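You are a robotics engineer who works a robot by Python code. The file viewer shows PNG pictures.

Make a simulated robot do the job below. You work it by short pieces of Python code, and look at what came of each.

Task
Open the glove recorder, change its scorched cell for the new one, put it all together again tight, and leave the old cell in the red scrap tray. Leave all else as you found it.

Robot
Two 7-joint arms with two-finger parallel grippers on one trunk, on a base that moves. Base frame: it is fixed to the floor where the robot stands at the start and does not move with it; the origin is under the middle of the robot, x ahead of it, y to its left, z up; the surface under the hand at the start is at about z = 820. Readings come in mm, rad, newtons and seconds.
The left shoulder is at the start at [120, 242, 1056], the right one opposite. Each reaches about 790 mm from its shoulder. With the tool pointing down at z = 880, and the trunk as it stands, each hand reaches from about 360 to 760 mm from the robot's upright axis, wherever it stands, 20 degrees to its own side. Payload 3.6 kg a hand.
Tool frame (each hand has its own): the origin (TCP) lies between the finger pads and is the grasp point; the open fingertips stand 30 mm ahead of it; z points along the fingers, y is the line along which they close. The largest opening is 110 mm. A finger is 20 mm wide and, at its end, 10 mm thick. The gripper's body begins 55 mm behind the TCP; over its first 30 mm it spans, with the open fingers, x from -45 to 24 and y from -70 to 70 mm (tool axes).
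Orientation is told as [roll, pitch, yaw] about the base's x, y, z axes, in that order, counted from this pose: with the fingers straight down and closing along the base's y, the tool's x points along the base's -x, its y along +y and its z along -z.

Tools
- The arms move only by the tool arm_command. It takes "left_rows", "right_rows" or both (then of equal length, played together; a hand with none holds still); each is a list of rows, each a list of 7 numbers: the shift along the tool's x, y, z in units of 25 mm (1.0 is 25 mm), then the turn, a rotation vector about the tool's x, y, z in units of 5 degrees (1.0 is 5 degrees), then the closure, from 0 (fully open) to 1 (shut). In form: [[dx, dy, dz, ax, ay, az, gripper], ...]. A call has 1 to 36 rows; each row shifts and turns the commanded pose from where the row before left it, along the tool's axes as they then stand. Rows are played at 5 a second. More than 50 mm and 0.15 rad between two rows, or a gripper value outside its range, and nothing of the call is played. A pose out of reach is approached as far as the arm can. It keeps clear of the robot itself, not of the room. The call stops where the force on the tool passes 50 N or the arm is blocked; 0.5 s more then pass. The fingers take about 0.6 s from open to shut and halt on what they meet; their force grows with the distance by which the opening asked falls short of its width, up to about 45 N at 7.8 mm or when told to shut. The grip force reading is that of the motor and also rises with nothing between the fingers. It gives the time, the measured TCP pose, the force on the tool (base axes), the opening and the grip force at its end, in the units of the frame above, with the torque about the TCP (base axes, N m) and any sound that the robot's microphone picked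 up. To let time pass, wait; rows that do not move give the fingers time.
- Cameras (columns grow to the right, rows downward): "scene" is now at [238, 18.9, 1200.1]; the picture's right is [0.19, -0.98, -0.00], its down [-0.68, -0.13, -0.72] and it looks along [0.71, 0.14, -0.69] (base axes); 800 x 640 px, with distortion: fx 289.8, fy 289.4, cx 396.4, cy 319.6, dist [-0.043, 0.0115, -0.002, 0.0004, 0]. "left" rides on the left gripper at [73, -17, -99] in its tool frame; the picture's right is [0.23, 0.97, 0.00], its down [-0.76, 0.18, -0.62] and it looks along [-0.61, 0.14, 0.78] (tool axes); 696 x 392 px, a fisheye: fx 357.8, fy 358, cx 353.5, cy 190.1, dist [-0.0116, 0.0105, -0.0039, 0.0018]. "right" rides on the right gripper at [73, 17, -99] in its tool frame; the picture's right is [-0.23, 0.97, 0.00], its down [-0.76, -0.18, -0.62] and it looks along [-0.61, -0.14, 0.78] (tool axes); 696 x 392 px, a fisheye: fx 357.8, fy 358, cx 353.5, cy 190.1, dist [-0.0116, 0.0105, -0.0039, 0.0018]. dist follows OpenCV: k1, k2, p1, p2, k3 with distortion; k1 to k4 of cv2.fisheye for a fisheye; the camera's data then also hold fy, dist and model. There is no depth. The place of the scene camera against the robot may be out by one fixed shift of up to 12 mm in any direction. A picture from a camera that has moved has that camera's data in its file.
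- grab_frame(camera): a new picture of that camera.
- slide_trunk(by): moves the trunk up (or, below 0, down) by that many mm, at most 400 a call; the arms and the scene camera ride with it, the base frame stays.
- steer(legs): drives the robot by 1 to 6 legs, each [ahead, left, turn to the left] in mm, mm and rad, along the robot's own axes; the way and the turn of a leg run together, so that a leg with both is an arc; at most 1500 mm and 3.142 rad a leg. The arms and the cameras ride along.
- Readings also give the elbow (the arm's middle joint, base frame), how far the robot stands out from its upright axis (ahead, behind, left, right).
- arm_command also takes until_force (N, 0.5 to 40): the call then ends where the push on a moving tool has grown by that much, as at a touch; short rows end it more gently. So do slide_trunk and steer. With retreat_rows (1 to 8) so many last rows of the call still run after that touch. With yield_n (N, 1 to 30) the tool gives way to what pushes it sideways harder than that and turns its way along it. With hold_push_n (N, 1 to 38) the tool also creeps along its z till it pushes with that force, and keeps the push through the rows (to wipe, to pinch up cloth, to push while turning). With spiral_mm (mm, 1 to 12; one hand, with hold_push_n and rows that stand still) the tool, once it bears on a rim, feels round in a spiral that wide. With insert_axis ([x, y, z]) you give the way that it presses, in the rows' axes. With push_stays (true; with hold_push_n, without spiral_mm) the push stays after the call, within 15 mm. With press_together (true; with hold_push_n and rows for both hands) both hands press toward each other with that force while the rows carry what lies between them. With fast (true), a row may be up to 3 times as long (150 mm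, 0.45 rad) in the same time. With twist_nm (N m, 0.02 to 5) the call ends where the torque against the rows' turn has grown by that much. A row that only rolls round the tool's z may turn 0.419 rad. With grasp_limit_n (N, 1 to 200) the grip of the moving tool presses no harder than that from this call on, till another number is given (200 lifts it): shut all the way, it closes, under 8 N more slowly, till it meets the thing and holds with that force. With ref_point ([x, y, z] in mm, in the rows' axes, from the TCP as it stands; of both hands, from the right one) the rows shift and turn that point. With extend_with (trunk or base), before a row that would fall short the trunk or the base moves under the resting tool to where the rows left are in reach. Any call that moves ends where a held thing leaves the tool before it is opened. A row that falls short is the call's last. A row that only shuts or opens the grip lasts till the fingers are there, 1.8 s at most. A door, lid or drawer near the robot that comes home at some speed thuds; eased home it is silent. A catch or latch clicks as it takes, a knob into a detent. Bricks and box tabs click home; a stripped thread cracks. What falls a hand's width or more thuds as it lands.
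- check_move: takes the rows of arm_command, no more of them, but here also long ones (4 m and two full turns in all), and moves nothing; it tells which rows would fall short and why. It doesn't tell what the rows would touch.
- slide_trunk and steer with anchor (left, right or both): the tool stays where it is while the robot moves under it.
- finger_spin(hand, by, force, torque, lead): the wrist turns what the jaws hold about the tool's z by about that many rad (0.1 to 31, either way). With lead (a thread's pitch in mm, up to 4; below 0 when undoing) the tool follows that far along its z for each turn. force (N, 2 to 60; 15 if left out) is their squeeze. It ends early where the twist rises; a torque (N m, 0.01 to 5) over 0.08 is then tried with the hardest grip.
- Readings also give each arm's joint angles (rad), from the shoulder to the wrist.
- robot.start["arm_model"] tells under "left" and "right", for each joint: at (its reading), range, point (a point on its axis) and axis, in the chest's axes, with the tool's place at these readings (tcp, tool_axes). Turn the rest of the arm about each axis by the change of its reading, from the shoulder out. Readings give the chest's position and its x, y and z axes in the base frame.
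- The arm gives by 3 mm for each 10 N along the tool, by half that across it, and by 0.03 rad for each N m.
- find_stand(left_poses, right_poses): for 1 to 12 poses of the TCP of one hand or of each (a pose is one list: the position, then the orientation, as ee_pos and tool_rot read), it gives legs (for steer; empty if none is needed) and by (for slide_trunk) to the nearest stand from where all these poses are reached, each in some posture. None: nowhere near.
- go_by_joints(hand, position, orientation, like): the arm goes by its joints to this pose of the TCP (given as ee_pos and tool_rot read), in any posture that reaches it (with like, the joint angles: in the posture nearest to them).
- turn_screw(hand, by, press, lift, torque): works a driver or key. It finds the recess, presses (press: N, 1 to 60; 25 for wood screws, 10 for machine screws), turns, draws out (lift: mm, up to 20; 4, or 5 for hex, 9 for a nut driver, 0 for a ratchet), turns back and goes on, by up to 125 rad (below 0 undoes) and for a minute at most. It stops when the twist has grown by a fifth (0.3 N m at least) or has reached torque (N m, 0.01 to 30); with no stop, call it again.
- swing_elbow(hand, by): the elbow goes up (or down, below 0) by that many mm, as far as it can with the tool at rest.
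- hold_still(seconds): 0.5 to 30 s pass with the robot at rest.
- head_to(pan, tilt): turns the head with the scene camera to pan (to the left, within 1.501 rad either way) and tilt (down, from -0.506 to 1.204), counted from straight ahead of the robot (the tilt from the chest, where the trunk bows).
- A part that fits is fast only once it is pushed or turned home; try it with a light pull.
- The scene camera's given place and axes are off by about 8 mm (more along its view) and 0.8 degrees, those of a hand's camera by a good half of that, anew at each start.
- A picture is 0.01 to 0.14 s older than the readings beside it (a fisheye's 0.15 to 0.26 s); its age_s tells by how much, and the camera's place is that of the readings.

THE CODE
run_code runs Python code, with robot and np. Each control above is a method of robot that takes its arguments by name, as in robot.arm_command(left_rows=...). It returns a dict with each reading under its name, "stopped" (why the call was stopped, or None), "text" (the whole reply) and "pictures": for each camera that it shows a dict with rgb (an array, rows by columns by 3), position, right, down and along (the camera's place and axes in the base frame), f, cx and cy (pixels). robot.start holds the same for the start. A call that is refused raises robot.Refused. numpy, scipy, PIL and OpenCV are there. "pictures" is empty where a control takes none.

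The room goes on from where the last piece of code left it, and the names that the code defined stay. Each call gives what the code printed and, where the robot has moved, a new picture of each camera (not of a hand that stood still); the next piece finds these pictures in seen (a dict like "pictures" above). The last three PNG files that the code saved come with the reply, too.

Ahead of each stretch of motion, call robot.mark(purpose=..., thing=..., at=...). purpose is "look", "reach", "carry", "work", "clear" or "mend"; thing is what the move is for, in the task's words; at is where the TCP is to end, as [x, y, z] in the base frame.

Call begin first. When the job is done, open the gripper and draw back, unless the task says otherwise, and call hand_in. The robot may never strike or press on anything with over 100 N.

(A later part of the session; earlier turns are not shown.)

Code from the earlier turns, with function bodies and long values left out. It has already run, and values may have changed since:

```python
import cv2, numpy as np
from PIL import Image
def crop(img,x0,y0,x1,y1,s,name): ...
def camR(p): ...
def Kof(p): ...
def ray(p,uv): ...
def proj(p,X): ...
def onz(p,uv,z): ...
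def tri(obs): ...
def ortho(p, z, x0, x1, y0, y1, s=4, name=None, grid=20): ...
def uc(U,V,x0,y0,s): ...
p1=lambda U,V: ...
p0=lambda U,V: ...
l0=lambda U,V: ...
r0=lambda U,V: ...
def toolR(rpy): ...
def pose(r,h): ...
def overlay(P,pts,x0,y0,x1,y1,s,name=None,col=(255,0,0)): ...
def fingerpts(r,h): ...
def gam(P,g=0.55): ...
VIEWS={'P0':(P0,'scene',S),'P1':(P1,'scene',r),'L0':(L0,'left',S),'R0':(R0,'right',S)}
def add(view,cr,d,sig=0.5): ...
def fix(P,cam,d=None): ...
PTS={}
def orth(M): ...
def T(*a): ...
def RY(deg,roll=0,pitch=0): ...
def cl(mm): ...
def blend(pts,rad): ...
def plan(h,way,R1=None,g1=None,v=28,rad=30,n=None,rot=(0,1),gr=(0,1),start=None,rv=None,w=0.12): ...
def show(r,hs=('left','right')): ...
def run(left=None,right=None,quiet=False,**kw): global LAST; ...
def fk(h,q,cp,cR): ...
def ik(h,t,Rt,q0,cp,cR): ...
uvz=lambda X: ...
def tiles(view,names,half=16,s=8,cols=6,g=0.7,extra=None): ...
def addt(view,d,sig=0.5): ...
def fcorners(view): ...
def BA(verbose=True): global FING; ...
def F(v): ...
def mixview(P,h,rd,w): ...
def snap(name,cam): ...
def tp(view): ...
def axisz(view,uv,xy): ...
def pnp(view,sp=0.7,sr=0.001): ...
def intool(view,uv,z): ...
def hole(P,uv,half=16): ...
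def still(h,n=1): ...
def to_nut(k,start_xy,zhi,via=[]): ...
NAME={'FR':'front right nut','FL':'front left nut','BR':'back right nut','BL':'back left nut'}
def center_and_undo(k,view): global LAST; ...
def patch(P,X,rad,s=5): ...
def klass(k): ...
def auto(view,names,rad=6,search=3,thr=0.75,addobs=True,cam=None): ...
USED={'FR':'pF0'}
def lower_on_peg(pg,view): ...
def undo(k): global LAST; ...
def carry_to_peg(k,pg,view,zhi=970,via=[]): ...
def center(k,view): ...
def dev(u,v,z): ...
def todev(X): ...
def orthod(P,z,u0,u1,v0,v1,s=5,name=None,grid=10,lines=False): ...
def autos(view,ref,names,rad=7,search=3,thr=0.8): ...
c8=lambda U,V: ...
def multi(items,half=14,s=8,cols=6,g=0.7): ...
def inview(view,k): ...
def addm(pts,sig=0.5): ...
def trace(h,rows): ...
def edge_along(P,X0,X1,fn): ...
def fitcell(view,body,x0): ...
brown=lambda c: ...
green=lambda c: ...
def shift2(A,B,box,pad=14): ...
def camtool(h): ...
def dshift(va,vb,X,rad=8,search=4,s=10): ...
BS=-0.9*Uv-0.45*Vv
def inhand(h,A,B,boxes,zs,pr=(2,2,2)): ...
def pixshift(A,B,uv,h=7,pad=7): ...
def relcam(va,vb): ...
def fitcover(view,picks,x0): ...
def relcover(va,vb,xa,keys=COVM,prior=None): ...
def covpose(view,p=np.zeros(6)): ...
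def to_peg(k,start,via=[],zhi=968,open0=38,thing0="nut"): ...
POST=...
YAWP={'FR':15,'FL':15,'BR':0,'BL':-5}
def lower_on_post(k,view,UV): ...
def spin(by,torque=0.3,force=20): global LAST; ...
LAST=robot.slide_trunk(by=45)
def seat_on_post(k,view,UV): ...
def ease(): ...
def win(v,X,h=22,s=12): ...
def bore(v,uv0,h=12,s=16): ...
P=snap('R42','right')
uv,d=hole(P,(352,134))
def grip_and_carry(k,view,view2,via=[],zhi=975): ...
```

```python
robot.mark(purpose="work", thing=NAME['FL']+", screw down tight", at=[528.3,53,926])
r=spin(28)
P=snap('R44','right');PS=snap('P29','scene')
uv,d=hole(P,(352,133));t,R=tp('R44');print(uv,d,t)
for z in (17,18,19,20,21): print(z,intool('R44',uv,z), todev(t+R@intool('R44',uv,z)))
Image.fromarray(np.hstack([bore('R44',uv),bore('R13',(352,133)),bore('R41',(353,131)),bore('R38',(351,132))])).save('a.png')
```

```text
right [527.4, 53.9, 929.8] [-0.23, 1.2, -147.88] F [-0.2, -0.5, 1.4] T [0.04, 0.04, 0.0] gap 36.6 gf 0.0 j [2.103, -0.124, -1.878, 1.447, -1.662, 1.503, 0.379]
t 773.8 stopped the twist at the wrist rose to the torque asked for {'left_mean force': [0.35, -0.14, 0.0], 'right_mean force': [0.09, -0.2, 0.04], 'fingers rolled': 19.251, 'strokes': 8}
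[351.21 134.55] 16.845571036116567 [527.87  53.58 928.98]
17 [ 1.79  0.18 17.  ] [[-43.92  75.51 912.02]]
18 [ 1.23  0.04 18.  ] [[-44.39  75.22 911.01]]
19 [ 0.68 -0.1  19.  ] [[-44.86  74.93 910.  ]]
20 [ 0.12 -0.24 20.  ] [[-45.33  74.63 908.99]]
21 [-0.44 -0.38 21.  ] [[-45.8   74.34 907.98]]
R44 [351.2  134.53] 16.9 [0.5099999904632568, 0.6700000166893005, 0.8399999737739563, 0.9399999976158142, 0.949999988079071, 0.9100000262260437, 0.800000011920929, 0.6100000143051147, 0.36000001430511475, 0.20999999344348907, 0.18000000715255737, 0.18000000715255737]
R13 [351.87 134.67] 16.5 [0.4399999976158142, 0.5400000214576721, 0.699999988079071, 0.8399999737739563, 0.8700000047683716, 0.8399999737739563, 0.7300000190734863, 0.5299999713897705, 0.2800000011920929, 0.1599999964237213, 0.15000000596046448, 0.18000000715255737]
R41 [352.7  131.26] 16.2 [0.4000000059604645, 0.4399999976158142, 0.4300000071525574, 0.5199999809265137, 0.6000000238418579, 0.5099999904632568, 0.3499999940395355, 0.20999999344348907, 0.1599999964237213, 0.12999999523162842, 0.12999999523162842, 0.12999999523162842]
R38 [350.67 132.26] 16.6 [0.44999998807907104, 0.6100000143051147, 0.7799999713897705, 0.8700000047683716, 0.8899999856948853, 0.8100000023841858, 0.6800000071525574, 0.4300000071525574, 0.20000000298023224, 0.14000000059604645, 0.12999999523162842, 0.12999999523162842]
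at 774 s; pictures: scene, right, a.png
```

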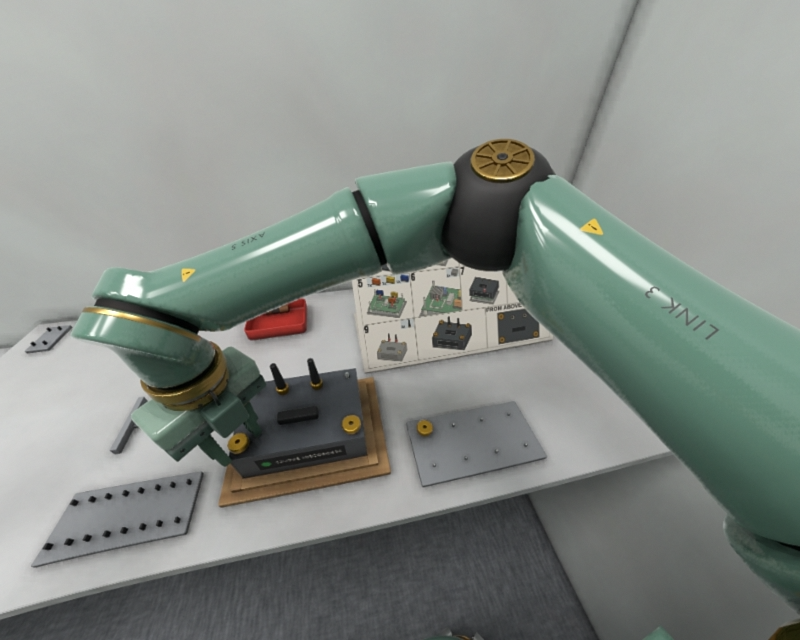

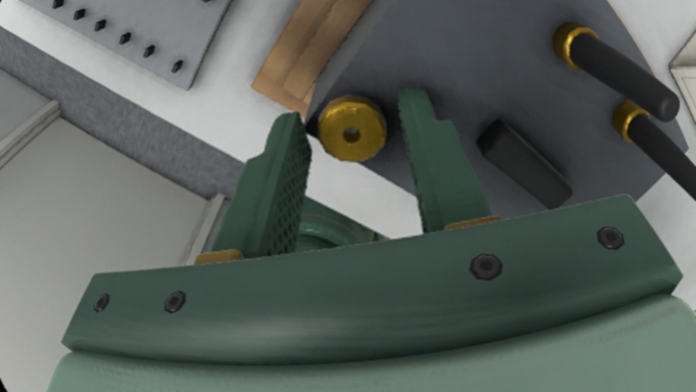

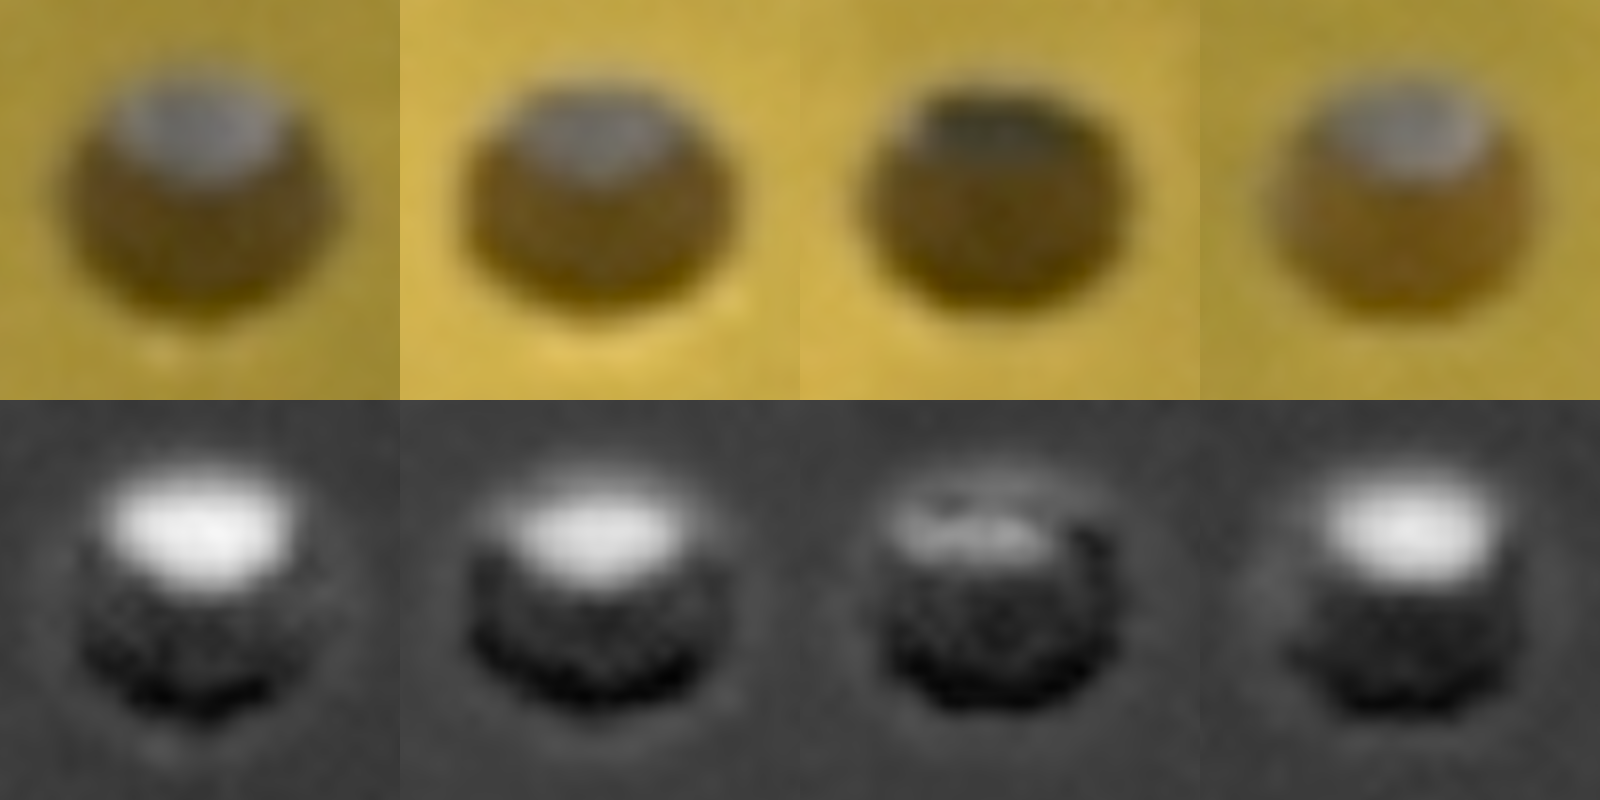

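```python
to_peg('BR',tp('R44'),zhi=972)
P=snap('R45','right');uv,d=hole(P,(352,134));print(uv,d,intool('R45',uv,19))
```

```text
right [468.0, -199.2, 862.9] [-0.23, 0.06, -45.09] F [0.8, -0.4, 0.1] T [0.01, -0.01, -0.01] gap 36.6 gf 0.1 j [2.136, 0.628, -2.166, 2.159, -1.906, 1.299, -1.377]
t 779.5 stopped None {'left_mean force': [-0.15, -0.02, -0.09], 'right_mean force': [-0.33, 0.05, -0.28], "right joints allow a turn about the tool's z of": [5.061, -1.571]}
[357.25 135.94] 16.25414425715935 [-0.37  1.91 19.  ]
at 780 s; pictures: scene, right
```

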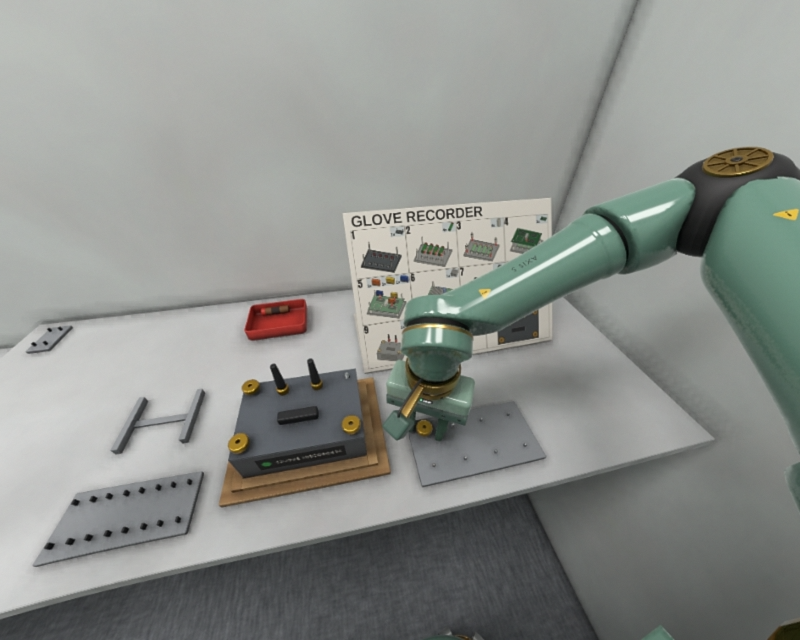

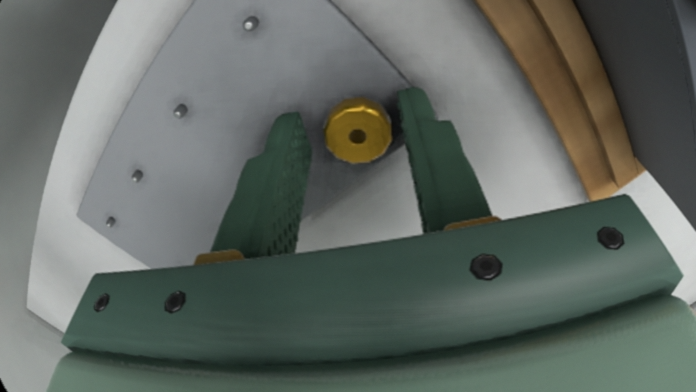

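```python
grip_and_carry('BR','R45','R46')
```

```text
corr [-0.67  1.71 -0.  ]
right [470.2, -197.8, 863.7] [-0.34, 0.17, -45.09] F [0.0, -0.1, 0.6] T [-0.01, 0.01, -0.01] gap 23.1 gf 44.5 j [2.135, 0.623, -2.162, 2.149, -1.899, 1.3, -1.382]
t 780.4 stopped None {'left_mean force': [-0.48, -0.02, -0.26], 'right_mean force': [-0.81, -0.27, 0.32], "right joints allow a turn about the tool's z of": [5.061, -1.571]}
right [576.2, -111.4, 968.3] [0.17, -0.57, -0.29] F [-0.8, -0.8, -0.9] T [0.0, 0.0, 0.0] gap 23.1 gf 45.3 j [2.236, 0.29, -1.998, 1.614, -1.593, 1.518, -2.506]
t 783.5 stopped None {'left_mean force': [-0.06, -0.27, 0.3], 'right_mean force': [-0.24, -0.07, -0.44], "right joints allow a turn about the tool's z of": [5.411, -0.349]}
nut [ 0.6   0.32 19.  ] tool [[ 43.71 -72.77 968.16]] post in tool [-0.67 -2.04 64.16]
at 784 s; pictures: scene, right, a.png
```

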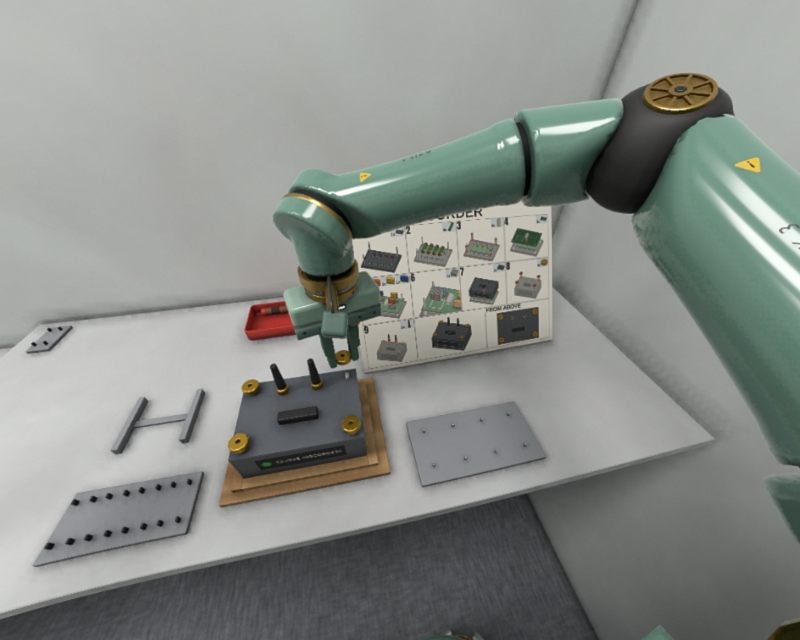

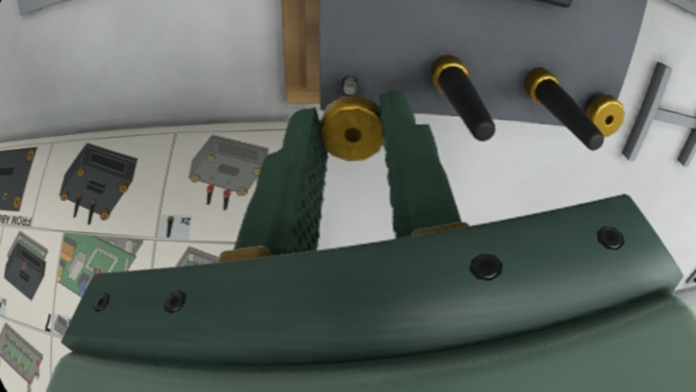

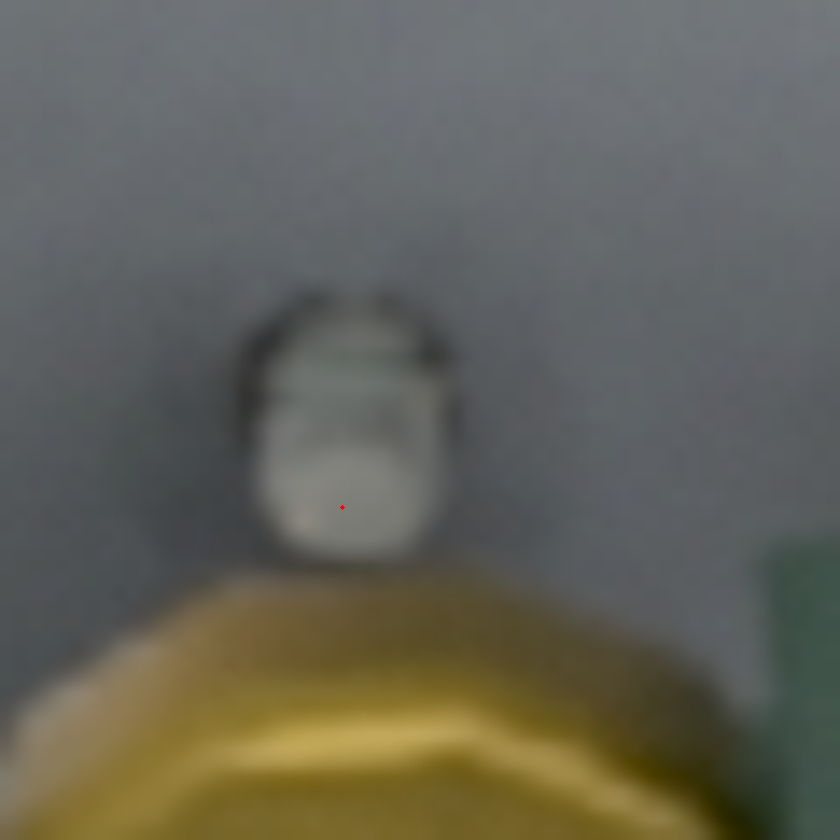

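```python
r=seat_on_post('BR','R46',(348,500))
```

```text
corr [-1.08 -2.09 64.16] post [[ 45.24 -74.05 904.  ]]
right [579.0, -113.2, 934.1] [0.0, 0.4, 0.17] F [-1.8, -0.3, 0.9] T [0.01, 0.03, -0.01] gap 23.1 gf 44.8 j [2.168, 0.281, -2.023, 1.607, -1.623, 1.47, -2.487]
t 789.3 stopped stopped in row 4 (right hand): it sank and bears again, or is held from two sides; the commanded pose is now the measured one {'left_mean force': [-0.08, 0.1, -0.02], 'right_mean force': [0.16, -0.06, 5.95], "right joints allow a turn about the tool's z of": [5.934, -0.524], 'the right tool went since the first touch': [-2.0, 0.4, -6.1], 'stopped in row 4 (right hand)': 'it sank and bears again, or is held from two sides; the commanded pose is now the measured one'}
at 789 s; pictures: scene, right
```

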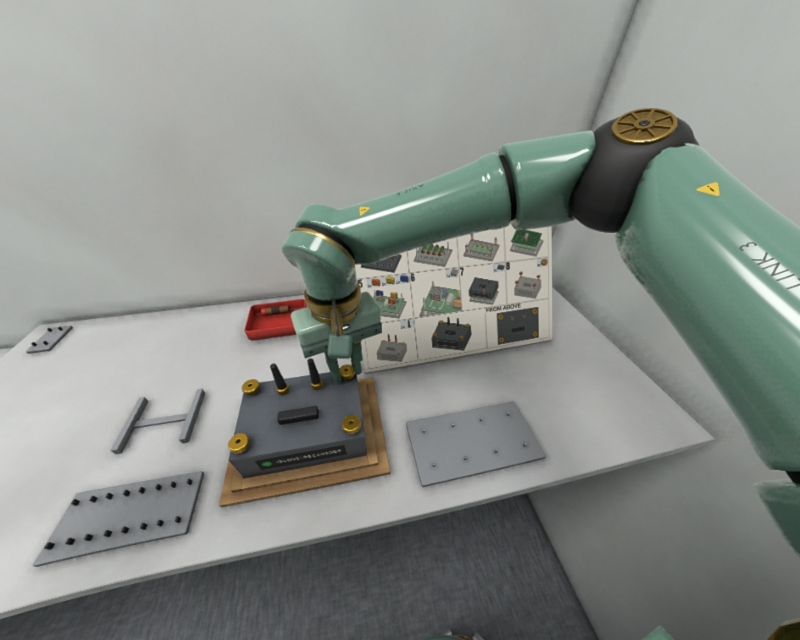

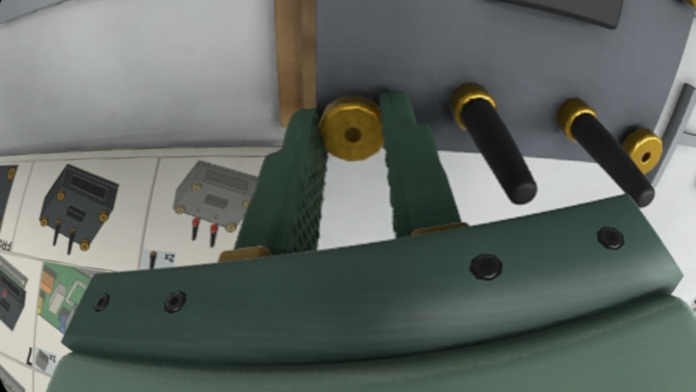

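```python
robot.mark(purpose="work", thing=NAME['BR']+", screw down tight", at=[579,-113.2,929])
r=spin(28)
P=snap('R47','right');PS=snap('P30','scene')
uv,d=hole(P,(352,133));t,R=tp('R47');print(uv,d,t)
for z in (19,20,21,22): print(z,intool('R47',uv,z), todev(t+R@intool('R47',uv,z)))
Image.fromarray(np.hstack([bore('R47',uv),bore('R10',(352,133)),bore('R41',(353,131)),bore('R38',(351,132))])).save('a.png')
```

```text
right [578.0, -113.9, 932.1] [-0.46, -1.2, -165.76] F [0.4, 0.2, 0.2] T [-0.02, -0.01, 0.01] gap 37.2 gf 0.1 j [2.033, 0.323, -1.852, 1.588, -1.815, 1.644, 0.365]
t 853.7 stopped the twist at the wrist rose to the torque asked for {'left_mean force': [0.07, -0.1, -0.05], 'right_mean force': [0.0, -0.11, -0.02], 'fingers rolled': 19.6, 'strokes': 8}
[352.23 132.6 ] 16.149772846447206 [ 578.6  -113.28  931.23]
19 [ 1.39  0.44 19.  ] [[ 47.47 -73.94 912.2 ]]
20 [ 0.84  0.31 20.  ] [[ 46.9  -74.1  911.21]]
21 [ 0.29  0.17 21.  ] [[ 46.33 -74.25 910.23]]
22 [-0.26  0.04 22.  ] [[ 45.76 -74.4  909.24]]
R47 [352.23 132.6 ] 16.1 [0.5299999713897705, 0.7200000286102295, 0.8700000047683716, 0.9300000071525574, 0.949999988079071, 0.9100000262260437, 0.7799999713897705, 0.49000000953674316, 0.20999999344348907, 0.14000000059604645, 0.1599999964237213, 0.18000000715255737]
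R10 [351.88 133.01] 16.9 [0.41999998688697815, 0.4699999988079071, 0.550000011920929, 0.6600000262260437, 0.6899999976158142, 0.6299999952316284, 0.5199999809265137, 0.3700000047683716, 0.23999999463558197, 0.17000000178813934, 0.1599999964237213, 0.1599999964237213]
R41 [352.7  131.26] 16.2 [0.4000000059604645, 0.4399999976158142, 0.4300000071525574, 0.5199999809265137, 0.6000000238418579, 0.5099999904632568, 0.3499999940395355, 0.20999999344348907, 0.1599999964237213, 0.12999999523162842, 0.12999999523162842, 0.12999999523162842]
R38 [350.67 132.26] 16.6 [0.44999998807907104, 0.6100000143051147, 0.7799999713897705, 0.8700000047683716, 0.8899999856948853, 0.8100000023841858, 0.6800000071525574, 0.4300000071525574, 0.20000000298023224, 0.14000000059604645, 0.12999999523162842, 0.12999999523162842]
at 854 s; pictures: scene, right, a.png
```

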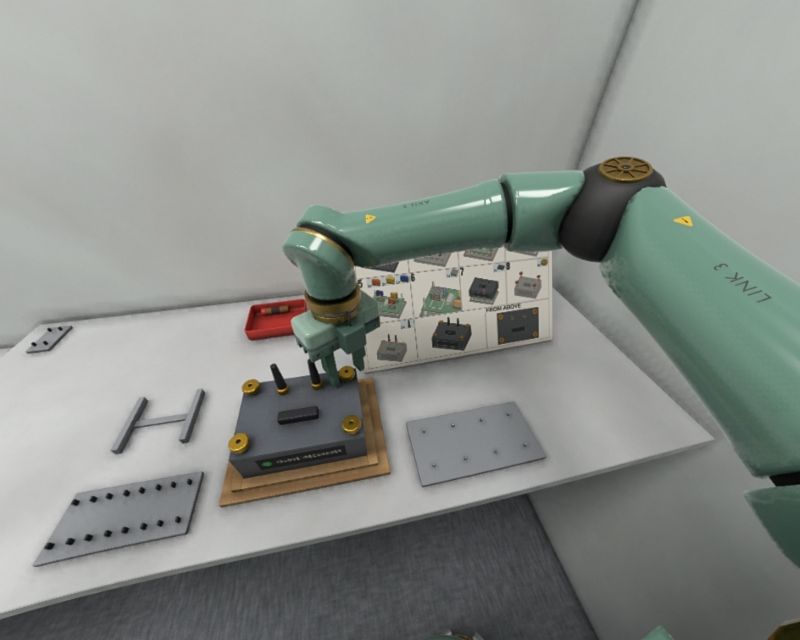

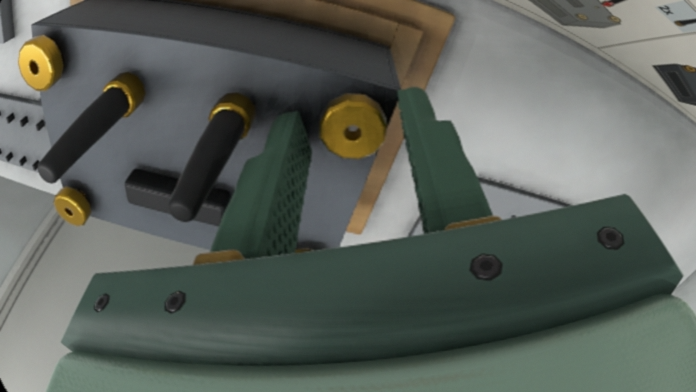

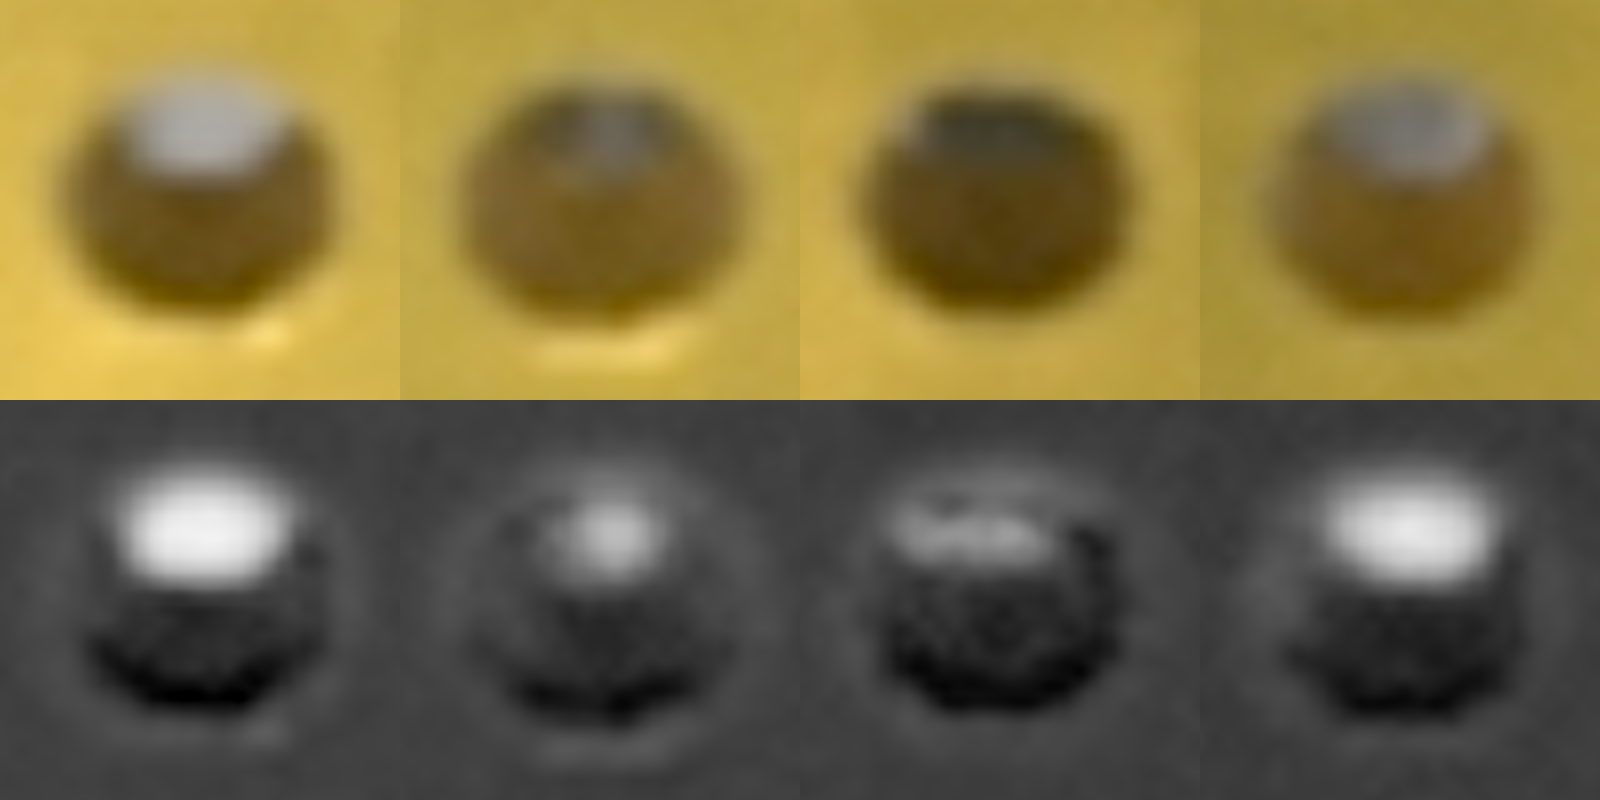

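```python
t,R=tp('R47')
robot.mark(purpose="clear", thing="glove recorder", at=[470,-215,1015])
rows=plan('right',[[t[0],t[1],1000],[470,-215,1015]],RY(-110),g1=cl(70),start=(t,R),rad=28,rot=(0.3,1),gr=(0.45,1))
c=robot.check_move(right_rows=rows)['text'];print(len(rows),c);assert 'every' in c
run(right=rows+[[0,0,0,0,0,0,cl(70)]])
snap('R48','right');snap('P31','scene');snap('L31','left')
im=overlay(gam(F('P31'),0.8),[],200,280,410,520,4);Image.fromarray(im).save('a.png')
im=overlay(gam(F('P2'),0.8),[],190,270,410,520,4);Image.fromarray(im).save('b.png')
```

```text
15 every row is in reach
right [470.4, -217.0, 1014.2] [0.34, 0.06, -110.07] F [0.0, 0.5, 0.7] T [-0.01, 0.02, -0.03] gap 69.8 gf 0.1 j [2.328, 0.773, -1.855, 2.129, -1.749, 1.759, -0.583]
t 857.2 stopped None {"right joints allow a turn about the tool's z of": [3.665, -2.443]}
at 857 s; pictures: scene, right, a.png, b.png
```

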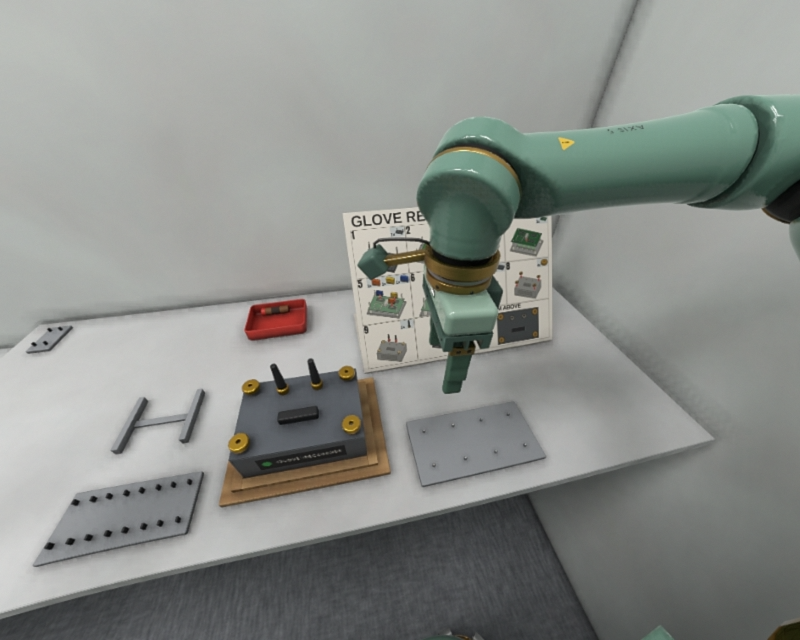

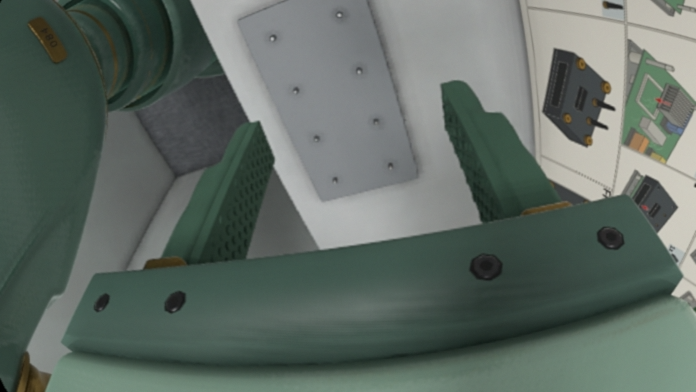

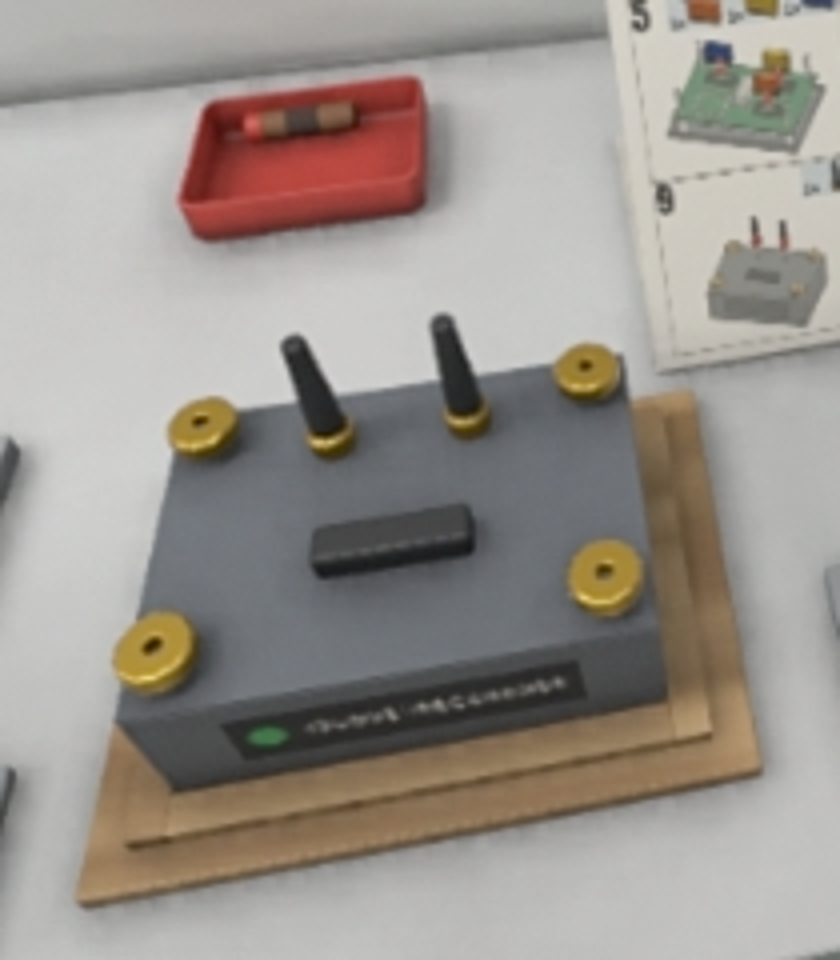

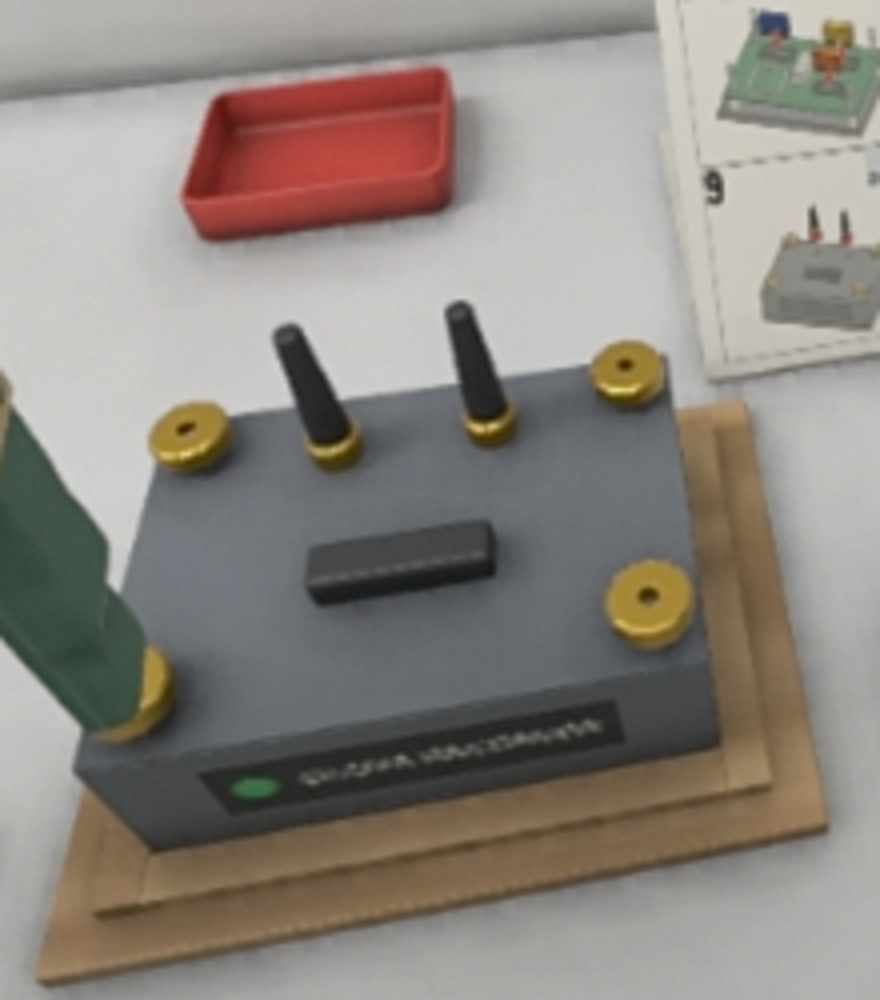

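```python
def darkc(v,uv,h=3):
    P=VIEWS[v][0];u,w=np.round(uv).astype(int);g=P['rgb'][w-h:w+h+1,u-h:u+h+1,:2].astype(float).mean(2)
    m=np.clip(np.percentile(g,70)-g-10,0,None);yy,xx=np.mgrid[-h:h+1,-h:h+1];return np.array([u+(m*xx).sum()/m.sum(),w+(m*yy).sum()/m.sum()])
now={'BL':(200,422),'BR':(585,366),'FL':(153,645),'FR':(604,571)};was={'BL':(186,428),'BR':(625,365),'FR':(649,596)}
for k in now:
    a=axisz('P31',darkc('P31',uc(*now[k],200,280,4)),POST[k][:2]+[0.4,0])
    b=axisz('P2',darkc('P2',uc(*was[k],190,270,4)),POST[k][:2]-np.array(BS)[:2]*0+[0.4,0]) if k in was else None
    print(k,'now',a,'before',b)
print(BS)
Image.fromarray(np.hstack([F('P2')['rgb'],F('P31')['rgb']])).save('a.png')
```

```text
BL now [616.28  29.15 909.8 ] before [616.01  30.24 909.04]
BR now [ 578.   -113.29  909.11] before [ 578.13 -112.63  908.68]
FL now [527.52  52.8  910.23] before None
FR now [489.65 -89.42 908.71] before [489.71 -89.12 908.15]
[-0.99 -0.2  -0.  ]
at 857 s; pictures: a.png
```

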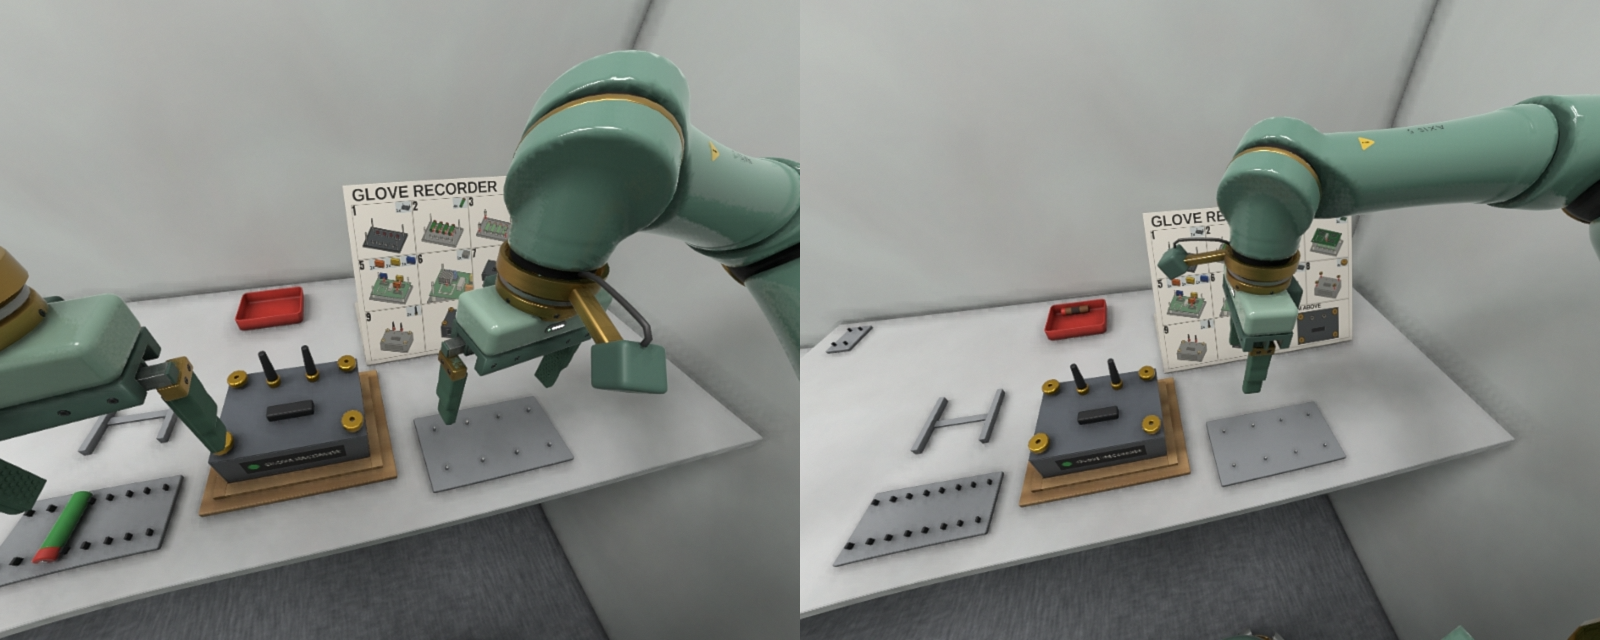

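Request:
hand_in()

```text
Handed in.
```

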